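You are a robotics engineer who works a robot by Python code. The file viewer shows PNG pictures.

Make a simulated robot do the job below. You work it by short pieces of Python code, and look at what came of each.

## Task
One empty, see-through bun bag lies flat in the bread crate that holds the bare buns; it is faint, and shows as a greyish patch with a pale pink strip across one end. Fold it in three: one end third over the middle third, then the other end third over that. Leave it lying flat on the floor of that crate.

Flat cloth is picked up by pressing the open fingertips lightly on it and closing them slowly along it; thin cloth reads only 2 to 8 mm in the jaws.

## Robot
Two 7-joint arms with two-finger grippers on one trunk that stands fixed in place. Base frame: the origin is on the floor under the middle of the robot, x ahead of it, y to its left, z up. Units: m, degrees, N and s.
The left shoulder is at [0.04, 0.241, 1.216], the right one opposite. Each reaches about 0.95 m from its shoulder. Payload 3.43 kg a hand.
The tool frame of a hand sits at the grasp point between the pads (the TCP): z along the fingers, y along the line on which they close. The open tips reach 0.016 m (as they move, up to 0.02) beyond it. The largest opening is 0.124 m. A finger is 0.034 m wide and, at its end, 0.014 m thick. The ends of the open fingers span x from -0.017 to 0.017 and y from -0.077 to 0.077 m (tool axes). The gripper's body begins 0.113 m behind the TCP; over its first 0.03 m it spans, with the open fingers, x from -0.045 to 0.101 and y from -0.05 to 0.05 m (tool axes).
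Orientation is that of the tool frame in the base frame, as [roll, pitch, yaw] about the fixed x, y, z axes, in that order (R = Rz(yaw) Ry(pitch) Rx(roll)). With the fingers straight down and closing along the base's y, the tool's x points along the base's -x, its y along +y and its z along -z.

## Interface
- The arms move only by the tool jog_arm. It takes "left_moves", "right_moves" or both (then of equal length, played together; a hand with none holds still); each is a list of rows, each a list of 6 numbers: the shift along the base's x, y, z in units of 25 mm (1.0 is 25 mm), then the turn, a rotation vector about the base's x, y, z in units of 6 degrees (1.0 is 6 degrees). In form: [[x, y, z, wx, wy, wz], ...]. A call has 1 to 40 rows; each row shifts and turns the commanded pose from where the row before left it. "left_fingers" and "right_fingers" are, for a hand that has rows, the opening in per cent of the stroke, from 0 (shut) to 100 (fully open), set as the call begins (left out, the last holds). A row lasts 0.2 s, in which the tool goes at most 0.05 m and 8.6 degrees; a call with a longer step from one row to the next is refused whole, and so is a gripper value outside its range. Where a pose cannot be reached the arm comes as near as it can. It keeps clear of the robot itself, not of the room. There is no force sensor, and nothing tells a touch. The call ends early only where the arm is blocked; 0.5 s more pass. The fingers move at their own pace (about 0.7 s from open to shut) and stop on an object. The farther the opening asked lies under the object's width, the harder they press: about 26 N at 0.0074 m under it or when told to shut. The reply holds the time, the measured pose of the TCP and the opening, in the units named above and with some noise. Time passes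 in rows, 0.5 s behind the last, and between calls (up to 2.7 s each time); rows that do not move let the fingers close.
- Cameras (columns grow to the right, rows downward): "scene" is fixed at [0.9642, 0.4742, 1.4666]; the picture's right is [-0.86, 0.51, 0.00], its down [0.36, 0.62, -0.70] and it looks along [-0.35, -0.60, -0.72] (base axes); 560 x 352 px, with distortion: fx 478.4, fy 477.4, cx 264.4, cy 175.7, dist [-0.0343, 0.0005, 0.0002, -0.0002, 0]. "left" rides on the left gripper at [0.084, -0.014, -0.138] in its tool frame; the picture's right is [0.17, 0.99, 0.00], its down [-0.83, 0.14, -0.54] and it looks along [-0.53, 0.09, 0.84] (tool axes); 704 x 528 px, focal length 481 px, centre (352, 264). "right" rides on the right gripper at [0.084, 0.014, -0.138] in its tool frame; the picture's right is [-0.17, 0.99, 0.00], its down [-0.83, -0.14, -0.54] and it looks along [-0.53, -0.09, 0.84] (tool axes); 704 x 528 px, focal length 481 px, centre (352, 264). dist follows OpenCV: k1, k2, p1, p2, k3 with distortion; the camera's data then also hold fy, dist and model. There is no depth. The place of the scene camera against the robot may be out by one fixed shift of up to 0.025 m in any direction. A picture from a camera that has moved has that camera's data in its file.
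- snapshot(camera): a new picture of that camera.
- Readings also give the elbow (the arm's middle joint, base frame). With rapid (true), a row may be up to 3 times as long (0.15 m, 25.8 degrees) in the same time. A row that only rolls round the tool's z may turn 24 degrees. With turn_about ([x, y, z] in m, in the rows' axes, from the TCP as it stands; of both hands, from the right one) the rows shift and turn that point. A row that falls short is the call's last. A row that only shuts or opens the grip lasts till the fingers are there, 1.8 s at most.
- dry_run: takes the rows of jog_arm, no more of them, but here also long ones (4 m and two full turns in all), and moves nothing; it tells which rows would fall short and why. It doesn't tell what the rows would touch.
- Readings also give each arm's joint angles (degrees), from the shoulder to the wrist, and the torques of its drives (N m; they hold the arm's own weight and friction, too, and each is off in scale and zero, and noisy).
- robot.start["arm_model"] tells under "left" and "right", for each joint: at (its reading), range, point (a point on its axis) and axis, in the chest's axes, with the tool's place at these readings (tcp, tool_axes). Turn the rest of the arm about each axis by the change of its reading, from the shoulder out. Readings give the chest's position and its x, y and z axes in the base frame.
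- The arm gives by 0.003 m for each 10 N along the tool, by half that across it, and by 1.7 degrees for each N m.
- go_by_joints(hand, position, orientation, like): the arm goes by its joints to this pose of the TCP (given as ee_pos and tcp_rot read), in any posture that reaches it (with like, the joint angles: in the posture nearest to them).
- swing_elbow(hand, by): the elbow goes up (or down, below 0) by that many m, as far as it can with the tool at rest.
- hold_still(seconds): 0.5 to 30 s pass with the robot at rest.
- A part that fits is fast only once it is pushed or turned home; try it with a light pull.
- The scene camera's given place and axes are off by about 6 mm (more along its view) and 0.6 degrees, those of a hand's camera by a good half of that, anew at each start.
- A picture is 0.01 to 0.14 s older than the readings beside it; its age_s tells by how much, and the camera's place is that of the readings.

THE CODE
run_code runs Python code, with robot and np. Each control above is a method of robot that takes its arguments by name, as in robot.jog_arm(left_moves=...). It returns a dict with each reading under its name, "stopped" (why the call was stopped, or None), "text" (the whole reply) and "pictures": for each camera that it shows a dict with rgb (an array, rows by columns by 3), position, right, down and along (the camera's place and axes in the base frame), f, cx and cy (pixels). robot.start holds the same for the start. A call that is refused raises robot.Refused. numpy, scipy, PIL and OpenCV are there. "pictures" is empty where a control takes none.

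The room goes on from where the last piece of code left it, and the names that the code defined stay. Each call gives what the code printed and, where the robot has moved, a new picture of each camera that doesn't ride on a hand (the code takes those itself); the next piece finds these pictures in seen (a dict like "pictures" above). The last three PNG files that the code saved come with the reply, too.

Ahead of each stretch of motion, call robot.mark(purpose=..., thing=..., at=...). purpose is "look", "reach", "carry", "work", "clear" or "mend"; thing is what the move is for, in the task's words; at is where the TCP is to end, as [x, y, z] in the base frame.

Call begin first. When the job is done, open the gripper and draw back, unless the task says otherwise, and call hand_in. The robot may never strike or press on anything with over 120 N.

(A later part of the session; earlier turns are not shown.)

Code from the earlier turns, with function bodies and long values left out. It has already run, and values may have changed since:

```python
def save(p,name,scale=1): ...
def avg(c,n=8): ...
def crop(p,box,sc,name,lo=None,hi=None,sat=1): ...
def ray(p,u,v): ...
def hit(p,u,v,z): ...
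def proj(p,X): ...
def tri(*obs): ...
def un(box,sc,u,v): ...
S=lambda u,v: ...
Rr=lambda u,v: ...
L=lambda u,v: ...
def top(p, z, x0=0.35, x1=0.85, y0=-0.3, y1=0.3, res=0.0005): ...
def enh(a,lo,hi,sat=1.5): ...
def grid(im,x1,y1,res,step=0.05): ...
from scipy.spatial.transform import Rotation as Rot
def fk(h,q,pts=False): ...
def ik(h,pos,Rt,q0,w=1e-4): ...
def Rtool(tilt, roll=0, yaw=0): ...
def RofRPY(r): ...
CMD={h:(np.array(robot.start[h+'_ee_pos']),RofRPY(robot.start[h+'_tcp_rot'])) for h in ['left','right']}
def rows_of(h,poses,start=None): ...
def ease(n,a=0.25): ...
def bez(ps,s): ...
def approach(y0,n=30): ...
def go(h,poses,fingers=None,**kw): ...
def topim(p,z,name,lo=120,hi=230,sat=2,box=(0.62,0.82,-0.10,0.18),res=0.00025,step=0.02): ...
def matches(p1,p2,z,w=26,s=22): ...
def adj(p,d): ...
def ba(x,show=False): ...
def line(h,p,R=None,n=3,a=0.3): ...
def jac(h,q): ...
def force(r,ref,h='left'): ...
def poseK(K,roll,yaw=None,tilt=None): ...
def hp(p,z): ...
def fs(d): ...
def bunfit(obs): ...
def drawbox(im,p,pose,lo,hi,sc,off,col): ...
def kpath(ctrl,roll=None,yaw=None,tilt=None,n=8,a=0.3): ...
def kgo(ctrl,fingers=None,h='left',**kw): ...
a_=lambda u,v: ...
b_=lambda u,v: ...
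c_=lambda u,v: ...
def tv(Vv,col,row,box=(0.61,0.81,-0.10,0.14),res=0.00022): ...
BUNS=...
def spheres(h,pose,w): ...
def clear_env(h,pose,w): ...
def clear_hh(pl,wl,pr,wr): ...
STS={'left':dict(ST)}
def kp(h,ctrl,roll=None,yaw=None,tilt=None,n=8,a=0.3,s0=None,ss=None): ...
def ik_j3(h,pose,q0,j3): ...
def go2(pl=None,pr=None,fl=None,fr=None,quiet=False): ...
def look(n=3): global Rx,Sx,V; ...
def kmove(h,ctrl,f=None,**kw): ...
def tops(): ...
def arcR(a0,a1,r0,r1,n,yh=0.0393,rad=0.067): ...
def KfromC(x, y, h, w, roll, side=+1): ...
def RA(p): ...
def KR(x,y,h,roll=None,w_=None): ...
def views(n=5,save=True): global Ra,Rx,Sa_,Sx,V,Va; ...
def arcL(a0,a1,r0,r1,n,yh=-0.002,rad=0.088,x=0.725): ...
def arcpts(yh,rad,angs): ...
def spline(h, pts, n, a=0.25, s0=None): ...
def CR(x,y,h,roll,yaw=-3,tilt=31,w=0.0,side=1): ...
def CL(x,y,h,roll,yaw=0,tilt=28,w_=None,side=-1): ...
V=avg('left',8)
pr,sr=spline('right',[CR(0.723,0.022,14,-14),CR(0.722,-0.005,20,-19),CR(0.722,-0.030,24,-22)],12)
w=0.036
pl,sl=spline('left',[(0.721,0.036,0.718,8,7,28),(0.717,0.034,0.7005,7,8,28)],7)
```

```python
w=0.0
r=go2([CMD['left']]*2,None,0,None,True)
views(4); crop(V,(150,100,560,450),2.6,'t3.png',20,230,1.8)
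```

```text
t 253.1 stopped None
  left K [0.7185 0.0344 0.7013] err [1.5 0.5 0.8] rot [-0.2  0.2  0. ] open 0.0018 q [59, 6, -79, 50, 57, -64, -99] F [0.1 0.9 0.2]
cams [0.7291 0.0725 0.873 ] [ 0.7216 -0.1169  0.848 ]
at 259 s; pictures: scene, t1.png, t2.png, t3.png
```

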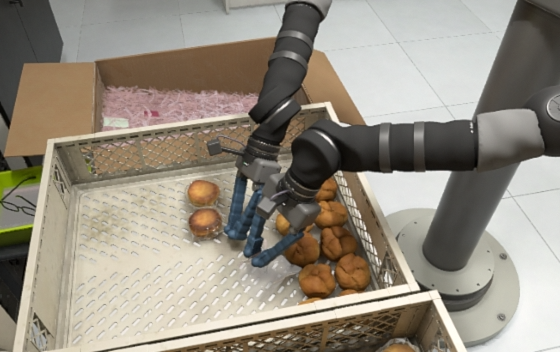

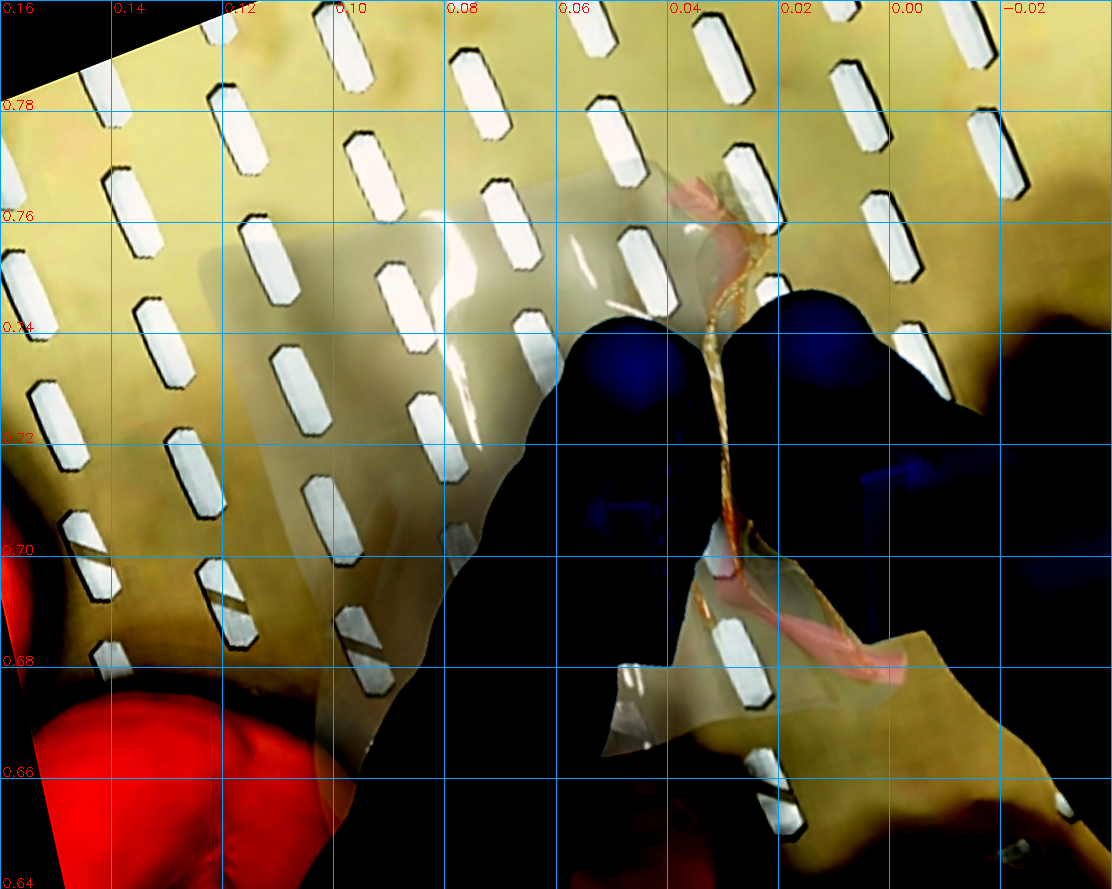

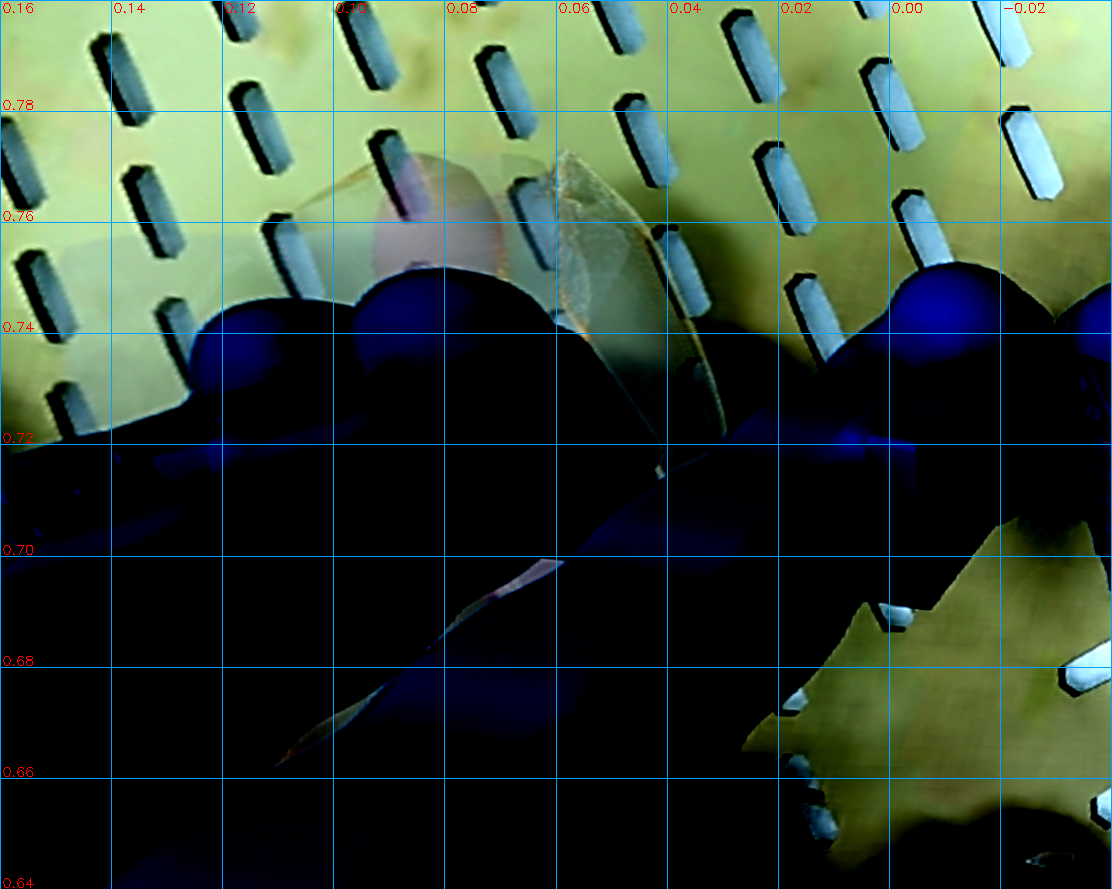

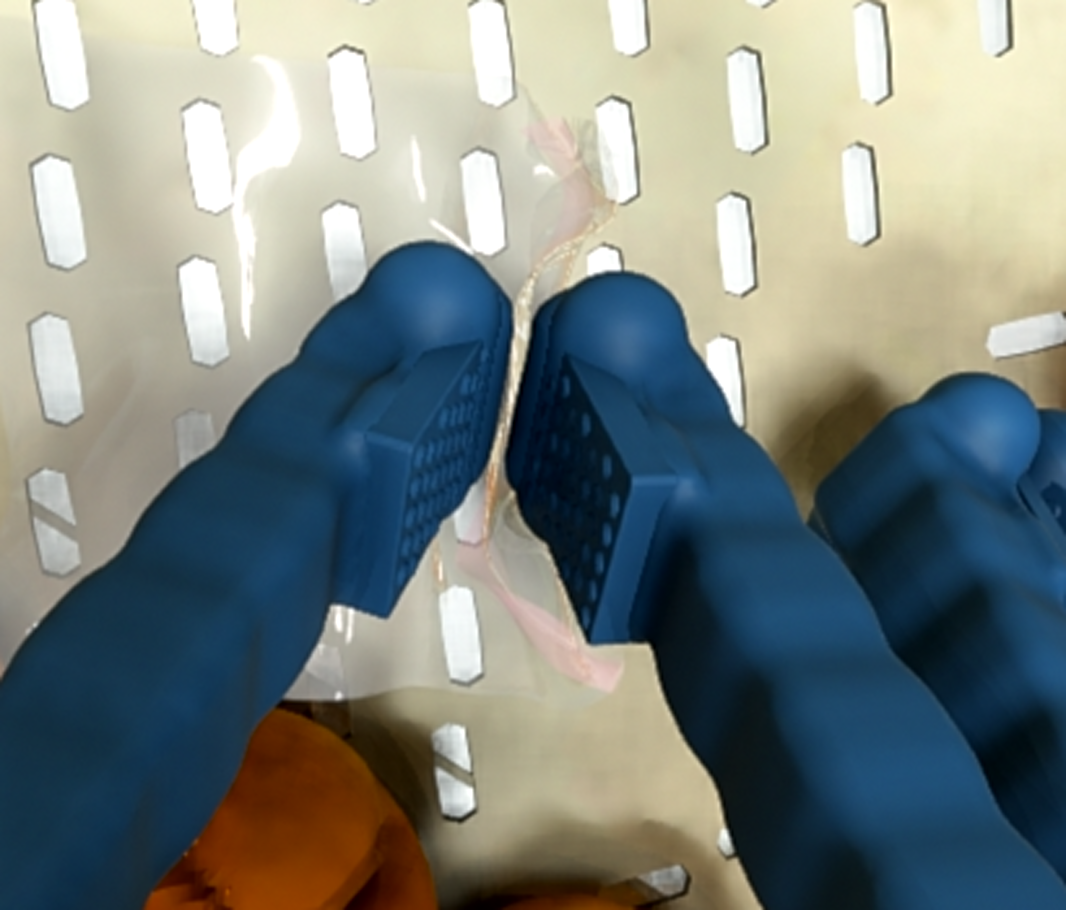

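```python
pl,sl=spline('left',[(0.726,0.025,0.700,19,1,28),(0.732,0.021,0.692,30,-3,27),(0.733,0.021,0.685,34,-3,26)],14)
print(min(clear_hh(a,0.002,CMD['right'],0.0) for a in pl), np.min([clear_env('left',p,0.002) for p in pl],axis=0))
d=robot.dry_run(left_moves=rows_of('left',pl)); print(d['text'])
ce=np.min([clear_env('left',p,0.002) for p in pl],axis=0)
if 'every row' in d['text'] and ce[0]>5 and ce[1]>0:
    robot.mark(purpose='work',thing='pink end third of the bun bag',at=list(map(float,pl[-1][0])))
    r=go2(pl,None,None,None,True); STS['left']=sl
    BX=(0.65,0.81,-0.07,0.13); views(4)
```

```text
20 [40.  24.   4.5]
every row is in reach
t 262.5 stopped None
  left K [0.7354 0.0198 0.6861] err [ 2.4 -1.2  1.1] rot [0.  0.3 0.1] open 0.0018 q [54, 6, -61, 31, 95, -44, -162] F [-0.4  1.1 -0.6]
cams [0.7607 0.1291 0.8227] [ 0.7216 -0.1168  0.8481]
at 263 s; pictures: scene, t1.png, t2.png, t3.png
```

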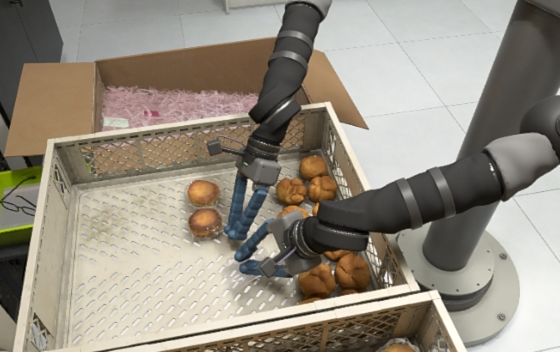

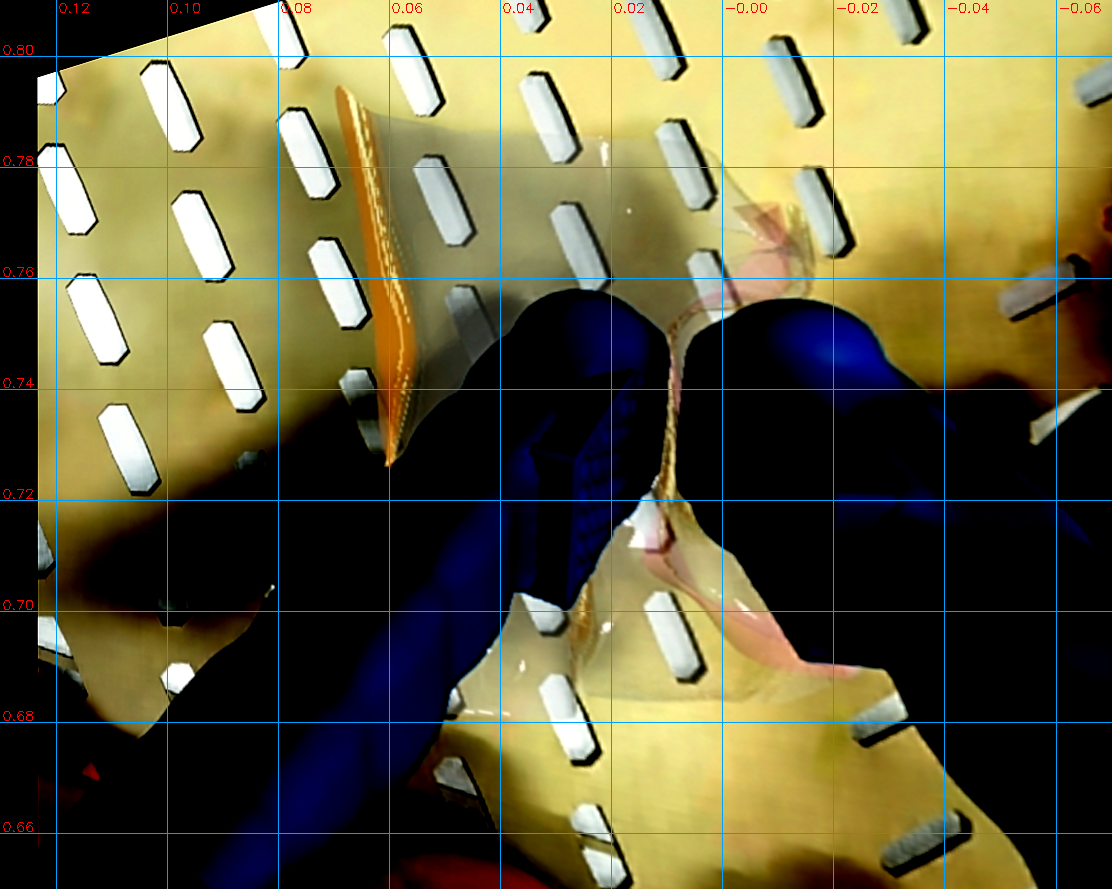

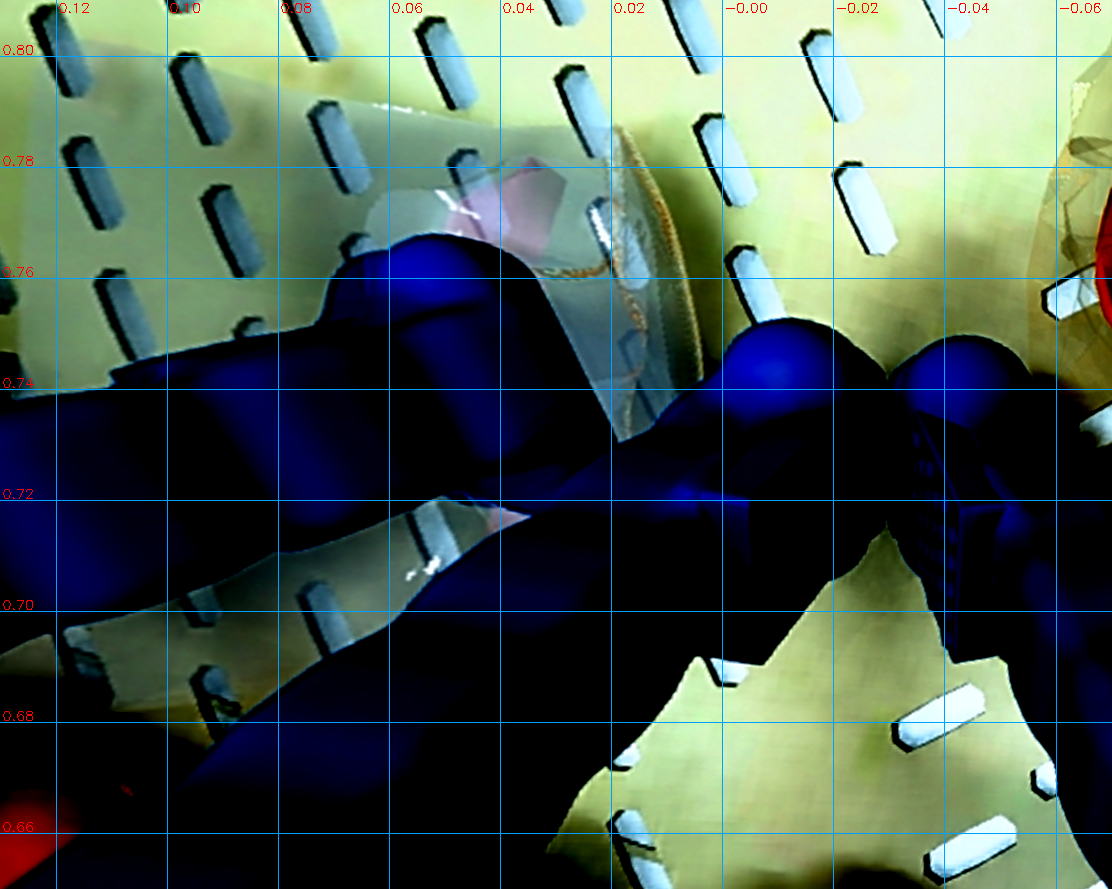

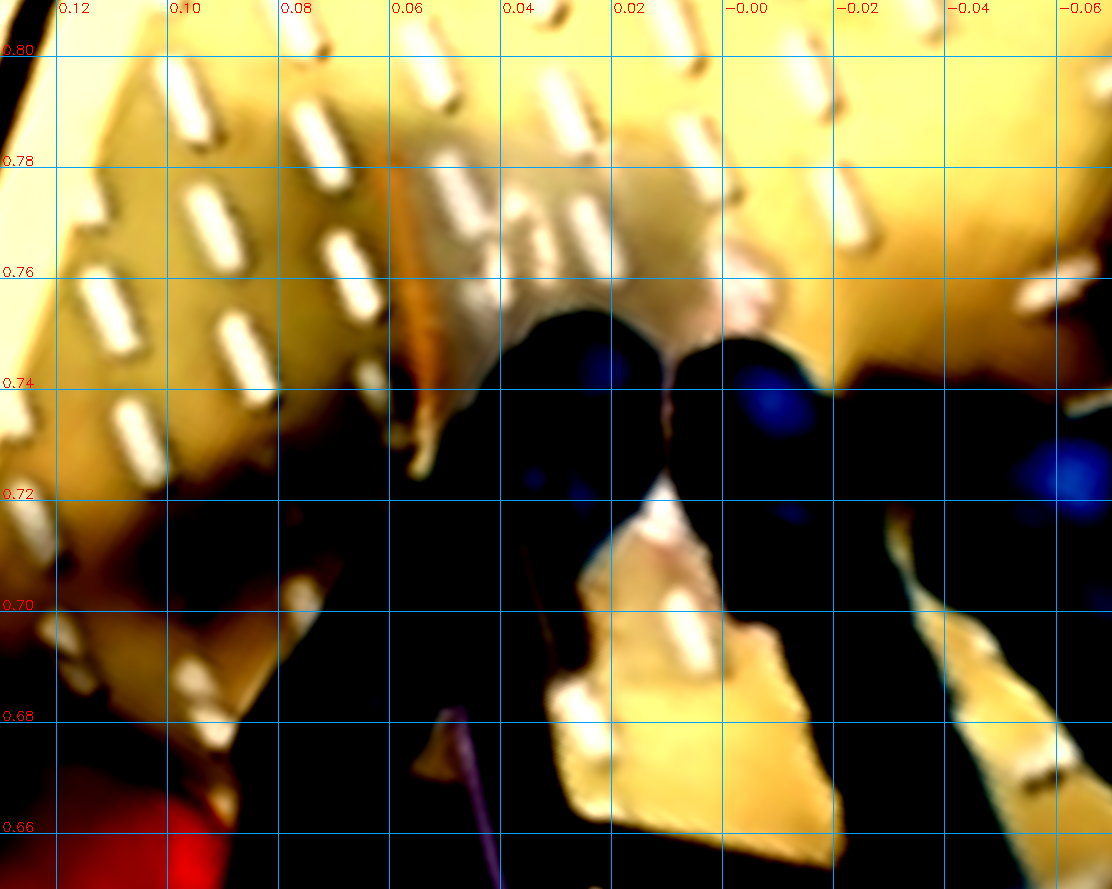

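```python
pl,sl=spline('left',[(0.733,0.0225,0.6778,34,-3,26)],7)
pr,sr=spline('right',[CR(0.708,-0.032,22,-15,-2,30),CR(0.698,-0.030,20,-9,0,28)],7)
print(min(clear_hh(a,0.002,b,0.0) for a,b in zip(pl,pr)), np.min([clear_env('left',p,0.002) for p in pl],axis=0), np.min([clear_env('right',p,0.0) for p in pr],axis=0))
for q in [CR(0.698,0.005,9,-9,0,28),CR(0.698,0.012,9,-9,0,28),CR(0.694,0.020,9,-9,0,28),CR(0.73,-0.004,8,-3,0,28),CR(0.775,0.0,8,-9,0,35),CR(0.775,0.006,8,-20,0,35)]:
    p=poseK(q[:3],*q[3:]); print(np.round(q,3),clear_hh(pl[-1],0.002,p,0.0),clear_env('right',p,0.0))
d=robot.dry_run(left_moves=rows_of('left',pl),right_moves=rows_of('right',pr)); print(d['text'])
```

```text
29 [35.  23.  -2.7] [16.  90.  10.4]
[ 6.98e-01 -2.00e-03  6.76e-01 -9.00e+00  0.00e+00  2.80e+01] 5 (30, 75, np.float64(-0.6))
[ 6.98e-01  5.00e-03  6.76e-01 -9.00e+00  0.00e+00  2.80e+01] 2 (26, 73, np.float64(-0.6))
[ 6.94e-01  1.30e-02  6.76e-01 -9.00e+00  0.00e+00  2.80e+01] 4 (19, 68, np.float64(-0.6))
[ 7.30e-01 -1.10e-02  6.75e-01 -3.00e+00  0.00e+00  2.80e+01] -1 (36, 97, np.float64(0.1))
[ 7.75e-01 -7.00e-03  6.75e-01 -9.00e+00  0.00e+00  3.50e+01] 4 (28, 109, np.float64(-1.6))
[ 7.75e-01 -1.00e-03  6.73e-01 -2.00e+01  0.00e+00  3.50e+01] 3 (25, 116, np.float64(-4.7))
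every row is in reach
at 263 s; pictures: scene
```

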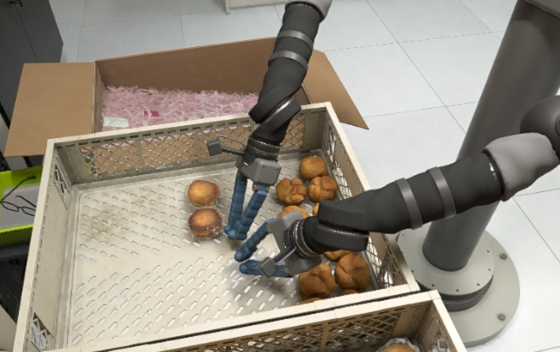

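```python
robot.mark(purpose='work',thing='pink end third of the bun bag',at=list(map(float,pl[-1][0])))
r=go2(pl,pr,None,None); STS['left']=sl; STS['right']=sr
views(5); crop(V,(150,100,560,450),2.6,'t3.png',20,230,1.8)
```

```text
t 264.5 stopped None
  left K [0.7341 0.0229 0.6792] err [1.1 0.3 1.4] rot [ 0.   0.3 -0. ] open 0.0018 q [54, 4, -59, 27, 96, -44, -165] F [-3.4  2.4  3.4]
  right K [ 0.6987 -0.0363  0.6852] err [ 0.7  1.2 -1.4] rot [-0.1  0.  -0.1] open 0.0 q [64, 11, -97, 56, -142, 51, 51] F [-0.2  1.2 -0.3]
cams [0.7615 0.1312 0.8171] [ 0.7106 -0.0799  0.8573]
at 264 s; pictures: scene, t1.png, t2.png, t3.png
```

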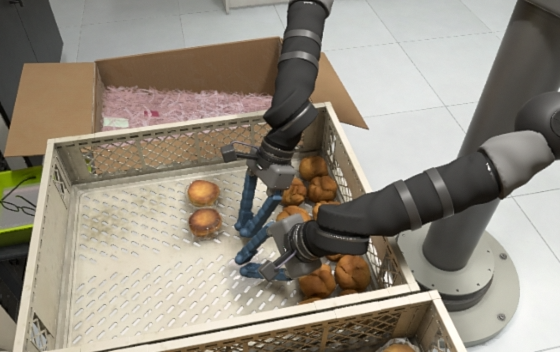

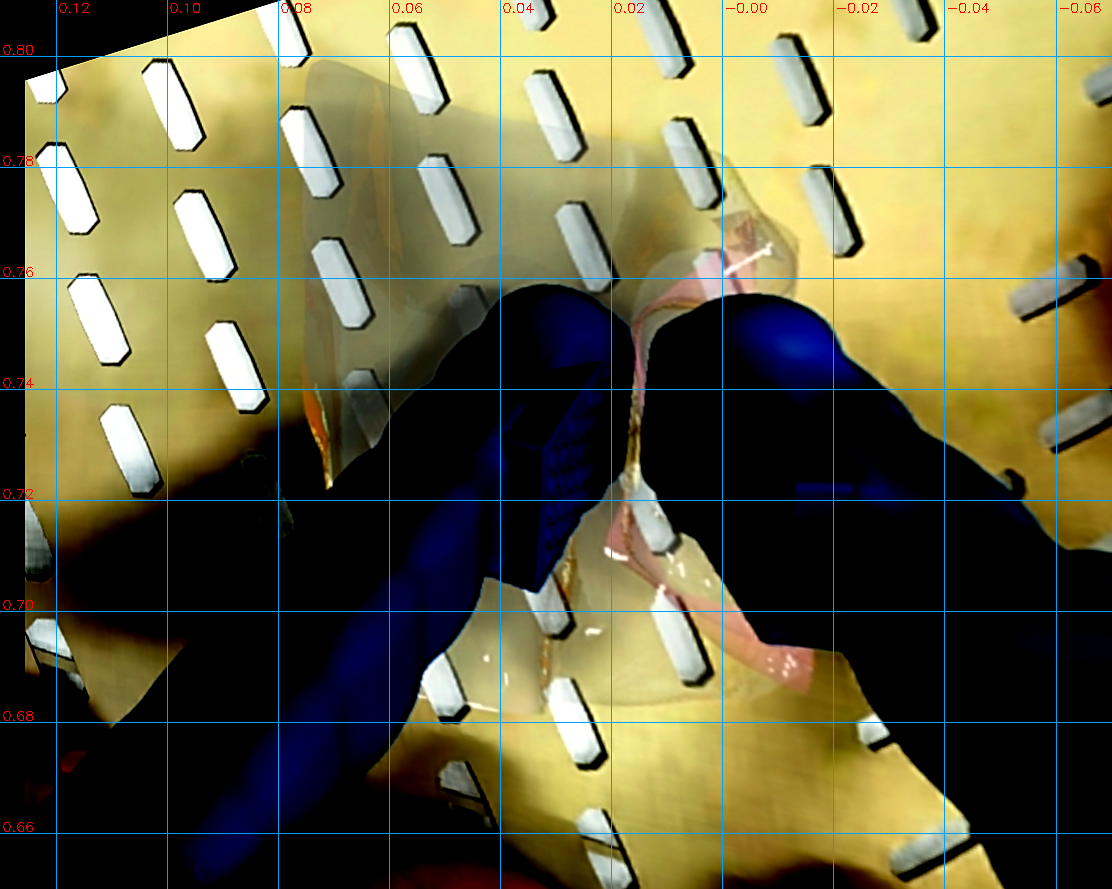

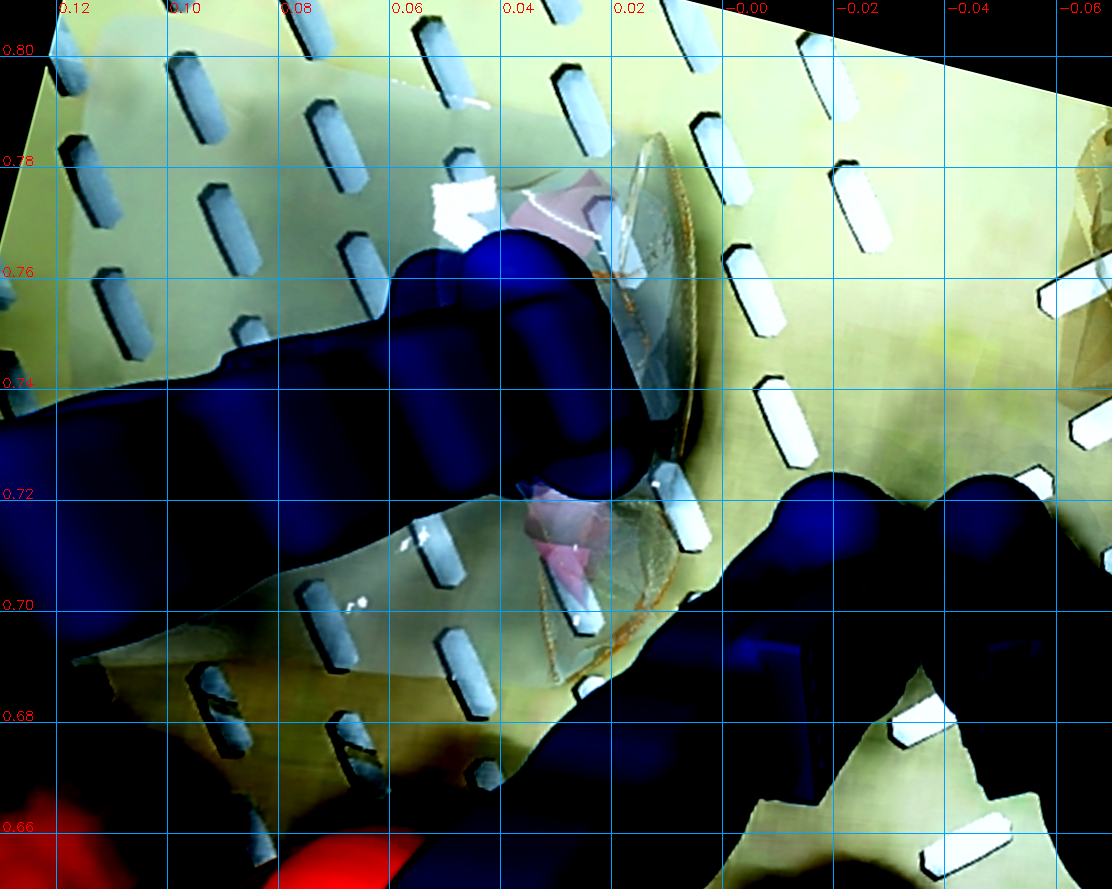

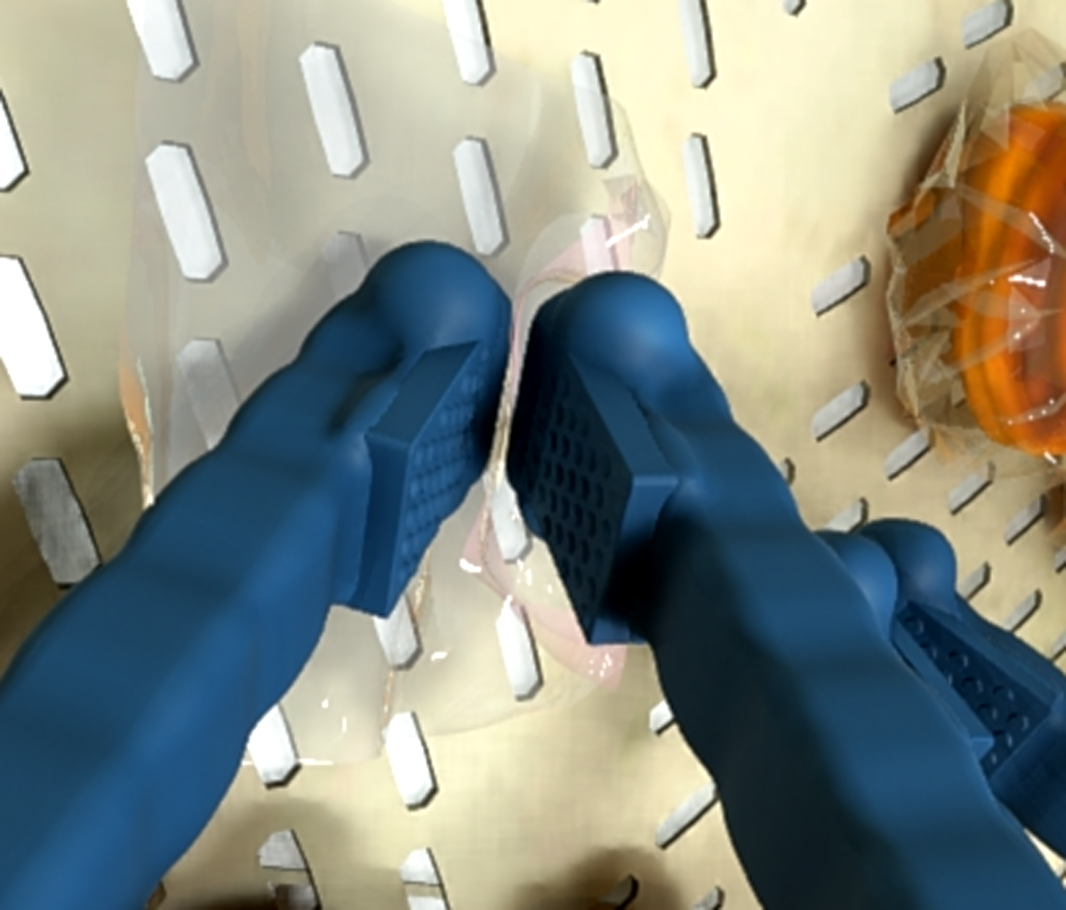

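```python
Rx=avg('right',10); V=avg('left',10)
crop(Rx,(0,100,330,400),3.6,'r.png',60,245,2.0); crop(V,(300,90,470,240),6,'l.png',120,235,2.2);  crop(V,(230,270,420,410),6,'l2.png',100,230,2.2)
```

```text
at 264 s; pictures: r.png, l.png, l2.png
```

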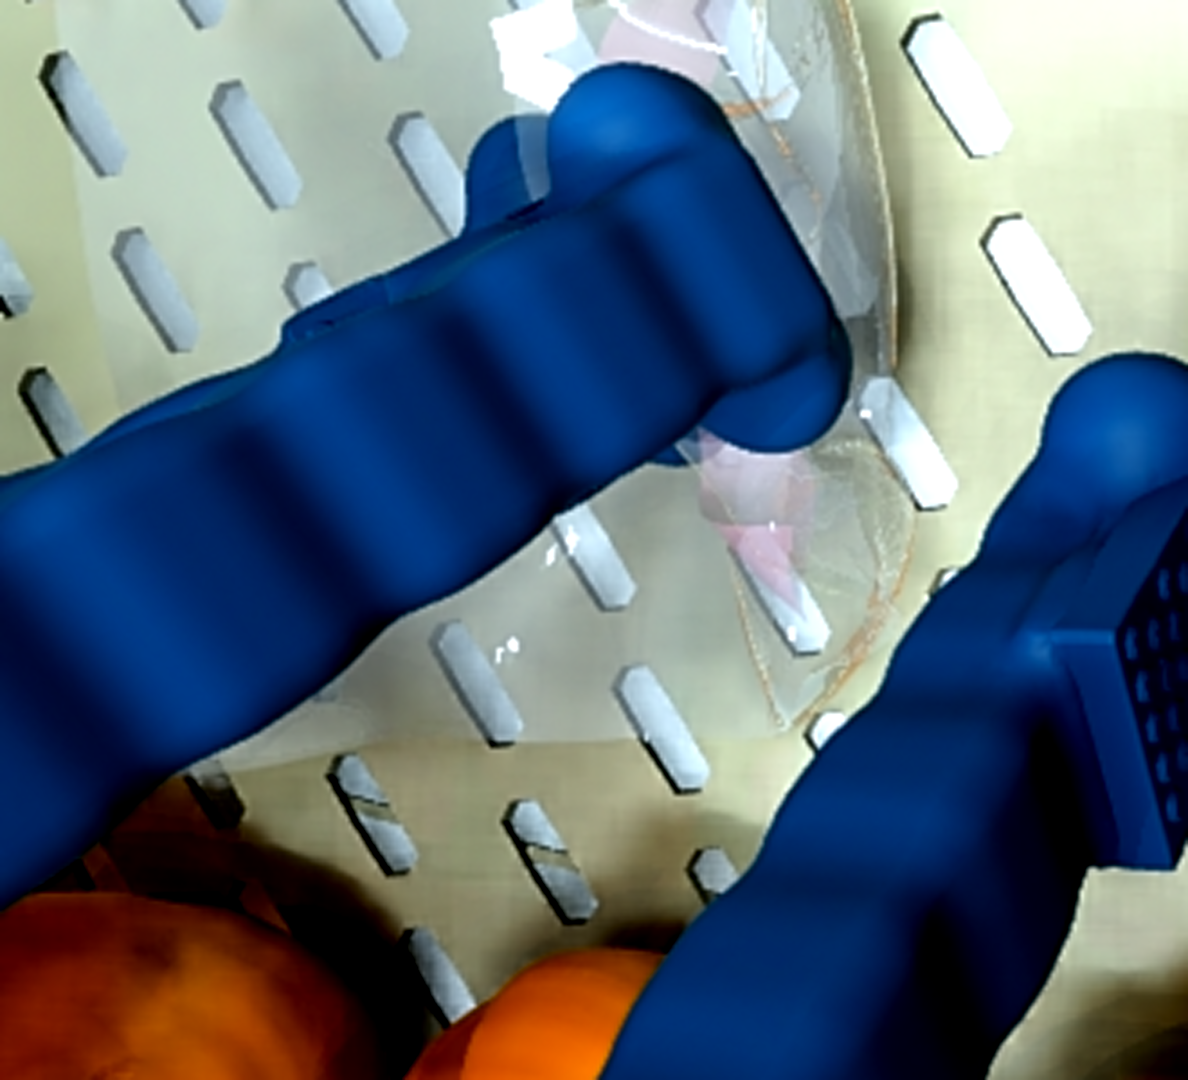

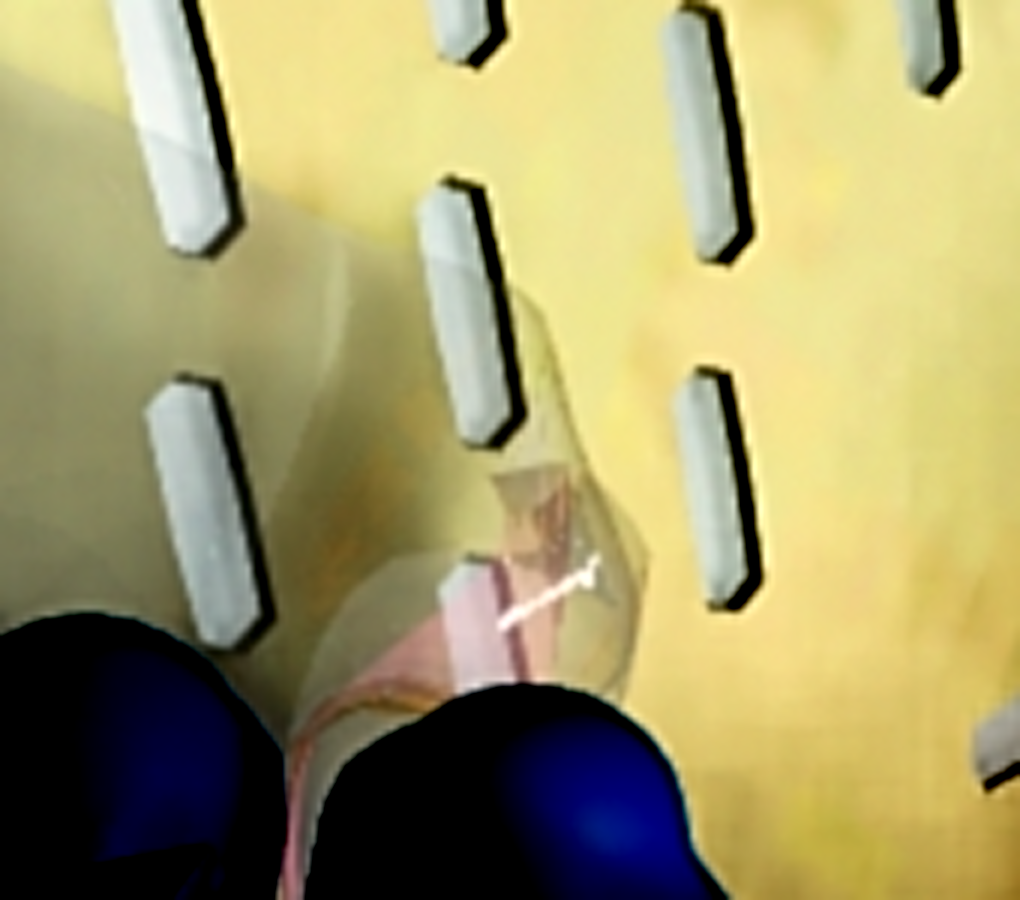

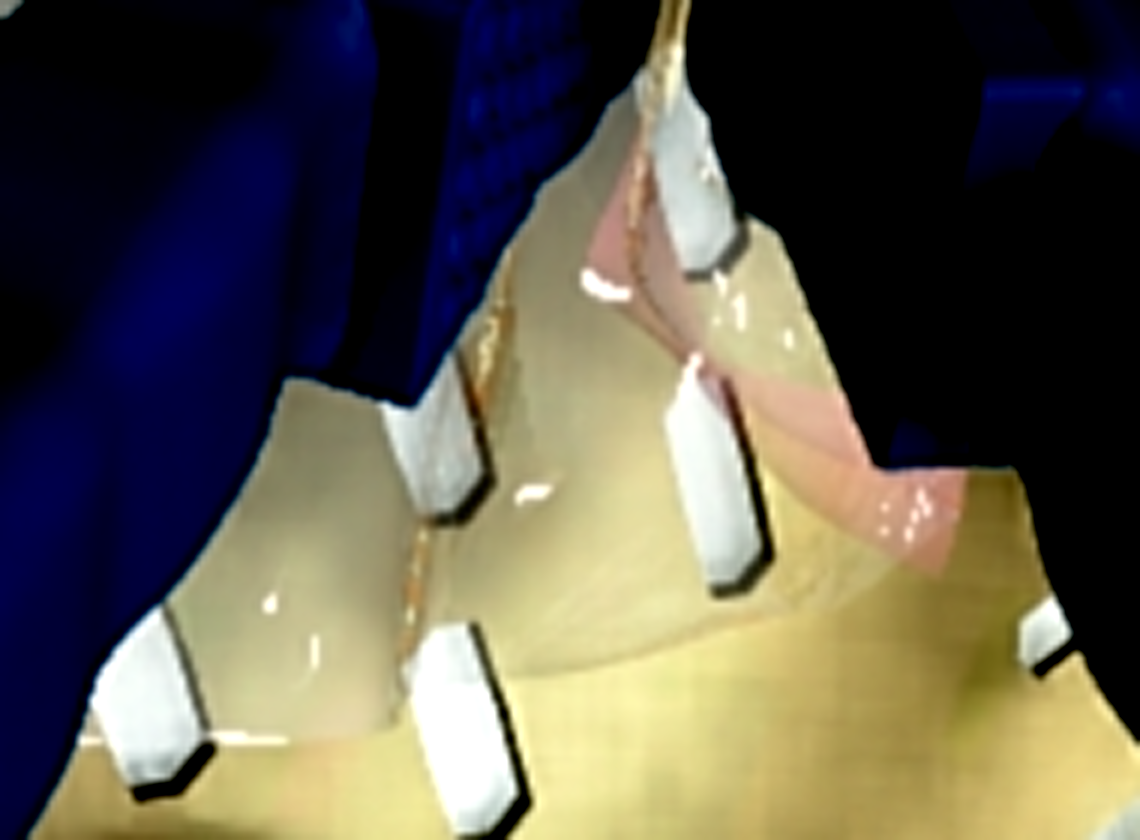

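```python
import re
def longrow(h,pose,p0=None):
    p0=p0 or CMD[h]
    return list((pose[0]-p0[0])/0.025)+list(np.degrees(Rot.from_matrix(pose[1]@p0[1].T).as_rotvec())/6)
def test(h,poses):
    rows=[];p0=CMD[h]
    for p in poses: rows.append([float(x) for x in longrow(h,p,p0)]); p0=p
    return robot.dry_run(**{h+'_moves':rows})
for x,y,yaw,tilt in [(0.725,0.012,45,35),(0.725,0.012,55,35),(0.725,0.012,60,35),(0.725,0.012,60,42),(0.725,0.012,70,42),(0.74,0.04,55,35),(0.74,0.04,60,42),(0.715,0.0,75,40)]:
    p=poseK((x,y,0.676),0,yaw,tilt); d=test('right',[poseK((x-0.02,y-0.03,0.72),0,yaw,tilt),p])
    print(x,y,yaw,tilt,clear_env('right',p,0.085),d['text'][:260].replace('\n',' '))
print([k for k in d.keys()])
```

```text
0.725 0.012 45 35 (7, 116, np.float64(1.2)) every row is in reach
0.725 0.012 55 35 (4, 136, np.float64(1.2)) every row is in reach
0.725 0.012 60 35 (3, 140, np.float64(1.2)) right hand would fall short: row 2 (row 2: the arm is stretched; short by 0.009 m and 0.0 degrees; no clear posture reaches the last pose from here)
0.725 0.012 60 42 (3, 139, np.float64(1.2)) every row is in reach
0.725 0.012 70 42 (4, 150, np.float64(1.2)) right hand would fall short: row 2 (row 2: the arm is stretched; short by 0.029 m and 0.0 degrees; no clear posture reaches the last pose from here)
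0.74 0.04 55 35 (16, 105, np.float64(1.2)) right hand would fall short: row 2 (row 2: the arm is stretched; short by 0.023 m and 0.0 degrees; no clear posture reaches the last pose from here)
0.74 0.04 60 42 (12, 111, np.float64(1.2)) right hand would fall short: row 2 (row 2: the arm is stretched; short by 0.024 m and 0.0 degrees; no clear posture reaches the last pose from here)
0.715 0.0 75 40 (3, 147, np.float64(1.2)) right hand would fall short: row 2 (row 2: the arm is stretched; short by 0.03 m and 0.0 degrees; no clear posture reaches the last pose from here; it does with the tool turned by [-6.0, -22.0, -19.0] degrees about the base axes)
['stopped', 'text', 'right hand would fall short', 'pictures']
at 264 s; pictures: scene
```

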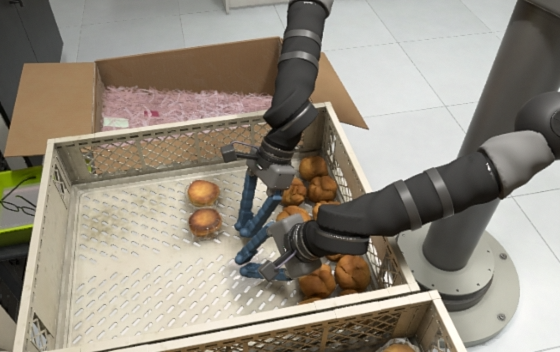

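```python
print(BUNS)
def frame(F,az):
    a=np.radians(az); return np.array(F,float),np.array([np.cos(a),np.sin(a)]),np.array([np.sin(a),-np.cos(a)])
for F,az in [((0.722,0.008),45),((0.728,0.015),45),((0.725,0.015),40),((0.718,-0.002),45)]:
    F_,u,v=frame(F,az); print(F,az)
    for r_,tilt in [(6,33),(28,36),(46,42)]:
        c=F_+u*r_/1000; p=poseK((c[0],c[1],0.677),0,az,tilt); d=test('right',[poseK((c[0]-0.03,c[1]-0.03,0.72),0,az,tilt),p])
        print('  ',r_,tilt,clear_env('right',p,0.075),d['text'][:110].replace('\n',' '))
    c=F_+u*0.0185; p=poseK((c[0],c[1],0.675),0,az-93,28); d=test('left',[poseK((0.734,0.022,0.69),5,-3,28),p]); print('   left',clear_env('left',p,0.0),d['text'][:150])
```

```text
[(0.645, 0.126, 0.034), (0.607, -0.01, 0.036), (0.695, 0.183, 0.035), (0.633, 0.054, 0.034), (0.765, -0.101, 0.036), (0.732, -0.177, 0.038), (0.572, -0.085, 0.034), (0.58, 0.14, 0.035), (0.57, 0.06, 0.035), (0.635, 0.2, 0.035), (0.54, 0.0, 0.035)]
(0.722, 0.008) 45
   6 33 (13, 123, np.float64(2.2)) every row is in reach
   28 36 (24, 110, np.float64(2.2)) every row is in reach
   46 42 (32, 95, np.float64(2.2)) right hand would fall short: row 2 (row 2: the arm is stretched; short by 0.009 m and 0.0 degrees; no clear po
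   left (44, 80, np.float64(0.2)) left hand would fall short: row 2 (row 2: joint 7 at its end (1 is at the shoulder); short by 0.006 m and 16.0 degrees; no clear posture reaches the l
(0.728, 0.015) 45
   6 33 (17, 121, np.float64(2.2)) every row is in reach
   28 36 (30, 102, np.float64(2.2)) right hand would fall short: row 2 (row 2: the arm is stretched; short by 0.01 m and 0.0 degrees; no clear pos
   46 42 (37, 87, np.float64(2.2)) right hand would fall short: row 2 (row 2: the arm is stretched; short by 0.016 m and 0.0 degrees; no clear po
   left (47, 71, np.float64(0.2)) left hand would fall short: row 2 (row 2: joint 7 at its end (1 is at the shoulder); short by 0.007 m and 16.0 degrees; no clear posture reaches the l
(0.725, 0.015) 40
   6 33 (16, 114, np.float64(2.2)) every row is in reach
   28 36 (30, 101, np.float64(2.2)) right hand would fall short: row 2 (row 2: the arm is stretched; short by 0.004 m and 0.0 degrees; no clear po
   46 42 (38, 86, np.float64(2.2)) right hand would fall short: row 2 (row 2: the arm is stretched; short by 0.01 m and 0.0 degrees; no clear pos
   left (45, 68, np.float64(0.2)) left hand would fall short: row 2 (row 2: joint 7 at its end (1 is at the shoulder); short by 0.007 m and 21.0 degrees; no clear posture reaches the l
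(0.718, -0.002) 45
   6 33 (12, 122, np.float64(2.2)) every row is in reach
   28 36 (22, 121, np.float64(2.2)) every row is in reach
   46 42 (29, 106, np.float64(2.2)) every row is in reach
   left (45, 89, np.float64(0.2)) left hand would fall short: row 2 (row 2: joint 7 at its end (1 is at the shoulder); short by 0.007 m and 15.0 degrees; no clear posture reaches the l
at 264 s; pictures: scene
```

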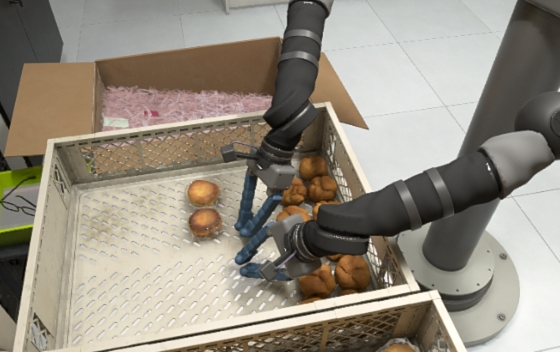

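```python
for yaw,roll,tilt in [(-36,-2,32),(-40,-2,32),(-40,-2,37),(-45,-3,37),(-45,-8,37)]:
    p=poseK((0.730,0.013,0.675),roll,yaw,tilt); d=test('left',[poseK((0.734,0.022,0.69),5,-3,28),p]); print(yaw,roll,tilt,clear_env('left',p,0.0),d['text'][:130])
for az,tilt,K in [(52,35,(0.722,0.003)),(52,40,(0.736,0.021)),(55,36,(0.722,0.003))]:
    p=poseK((K[0],K[1],0.677),0,az,tilt); d=test('right',[poseK((K[0]-0.03,K[1]-0.03,0.72),0,az,tilt),p]); print(az,tilt,clear_env('right',p,0.075),d['text'][:130])
```

```text
-36 -2 32 (43, 67, np.float64(-0.1)) every row is in reach
-40 -2 32 (42, 68, np.float64(-0.1)) every row is in reach
-40 -2 37 (36, 47, np.float64(-0.1)) every row is in reach
-45 -3 37 (34, 50, np.float64(-0.2)) left hand would fall short: row 2 (row 2: joint 7 at its end (1 is at the shoulder); short by 0.003 m and 6.0 degrees; another pos
-45 -8 37 (32, 42, np.float64(-1.0)) every row is in reach
52 35 (10, 132, np.float64(2.2)) every row is in reach
52 40 (17, 124, np.float64(2.2)) every row is in reach
55 36 (10, 136, np.float64(2.2)) every row is in reach
at 264 s; pictures: scene
```

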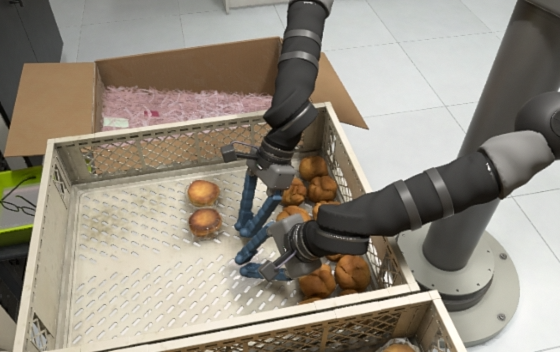

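```python
pl,sl=spline('left',[(0.733,0.0235,0.6795,28,-4,27),(0.732,0.0225,0.6785,14,-14,28),(0.731,0.017,0.6765,3,-30,30),(0.730,0.013,0.6745,-2,-39,31),(0.730,0.013,0.6725,-2,-39,31)],20)
pr,sr=spline('right',[(0.692,-0.052,0.705,-9,12,30),(0.686,-0.054,0.722,-3,38,34),(0.688,-0.047,0.722,0,52,36)],16)
prr=pr+[pr[-1]]*4
print([clear_hh(a,0.002,b,0.0) for a,b in zip(pl,prr)], np.min([clear_env('left',p,0.002) for p in pl],axis=0), np.min([clear_env('right',p,0.0) for p in pr],axis=0))
print([clear_env('left',p,0.002)[2] for p in pl])
d=robot.dry_run(left_moves=rows_of('left',pl),right_moves=rows_of('right',prr)); print(d['text'])
```

```text
[35, 36, 39, 42, 43, 43, 42, 40, 39, 37, 34, 32, 27, 23, 19, 17, 17, 17, 16, 16] [35.  24.  -2.6] [29. 91. 11.]
[np.float64(-2.4), np.float64(-1.8), np.float64(-0.8), np.float64(0.0), np.float64(0.5), np.float64(0.9), np.float64(1.2), np.float64(1.4), np.float64(1.5), np.float64(1.5), np.float64(1.5), np.float64(1.4), np.float64(1.3), np.float64(1.2), np.float64(1.0), np.float64(0.3), np.float64(-0.4), np.float64(-1.3), np.float64(-2.2), np.float64(-2.6)]
every row is in reach
at 264 s; pictures: scene
```

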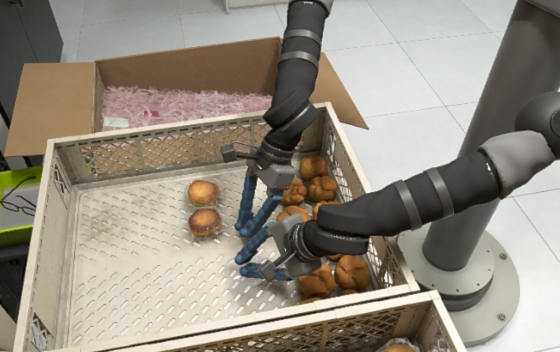

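```python
robot.mark(purpose='work',thing='first fold of the bun bag',at=list(map(float,pl[-1][0])))
r=go2(pl,prr,None,None); STS['left']=sl; STS['right']=sr
BX=(0.66,0.82,-0.08,0.12)
views(5)
```

```text
t 268.7 stopped None
  left K [0.728  0.0154 0.6757] err [-1.8  2.4  3.2] rot [-0.   0.4  1.1] open 0.0018 q [64, 3, -98, 35, 91, -38, -173] F [-5.8  1.8  5.8]
  right K [ 0.6888 -0.0458  0.7216] err [ 0.8  1.2 -0.4] rot [-0.   0.1  0.1] open 0.0 q [67, 21, -97, 61, -102, 36, -24] F [ 1.1  3.3 -2.7]
cams [0.7385 0.0176 0.851 ] [ 0.6916 -0.0624  0.8979]
at 269 s; pictures: scene, t1.png, t2.png, t3.png
```

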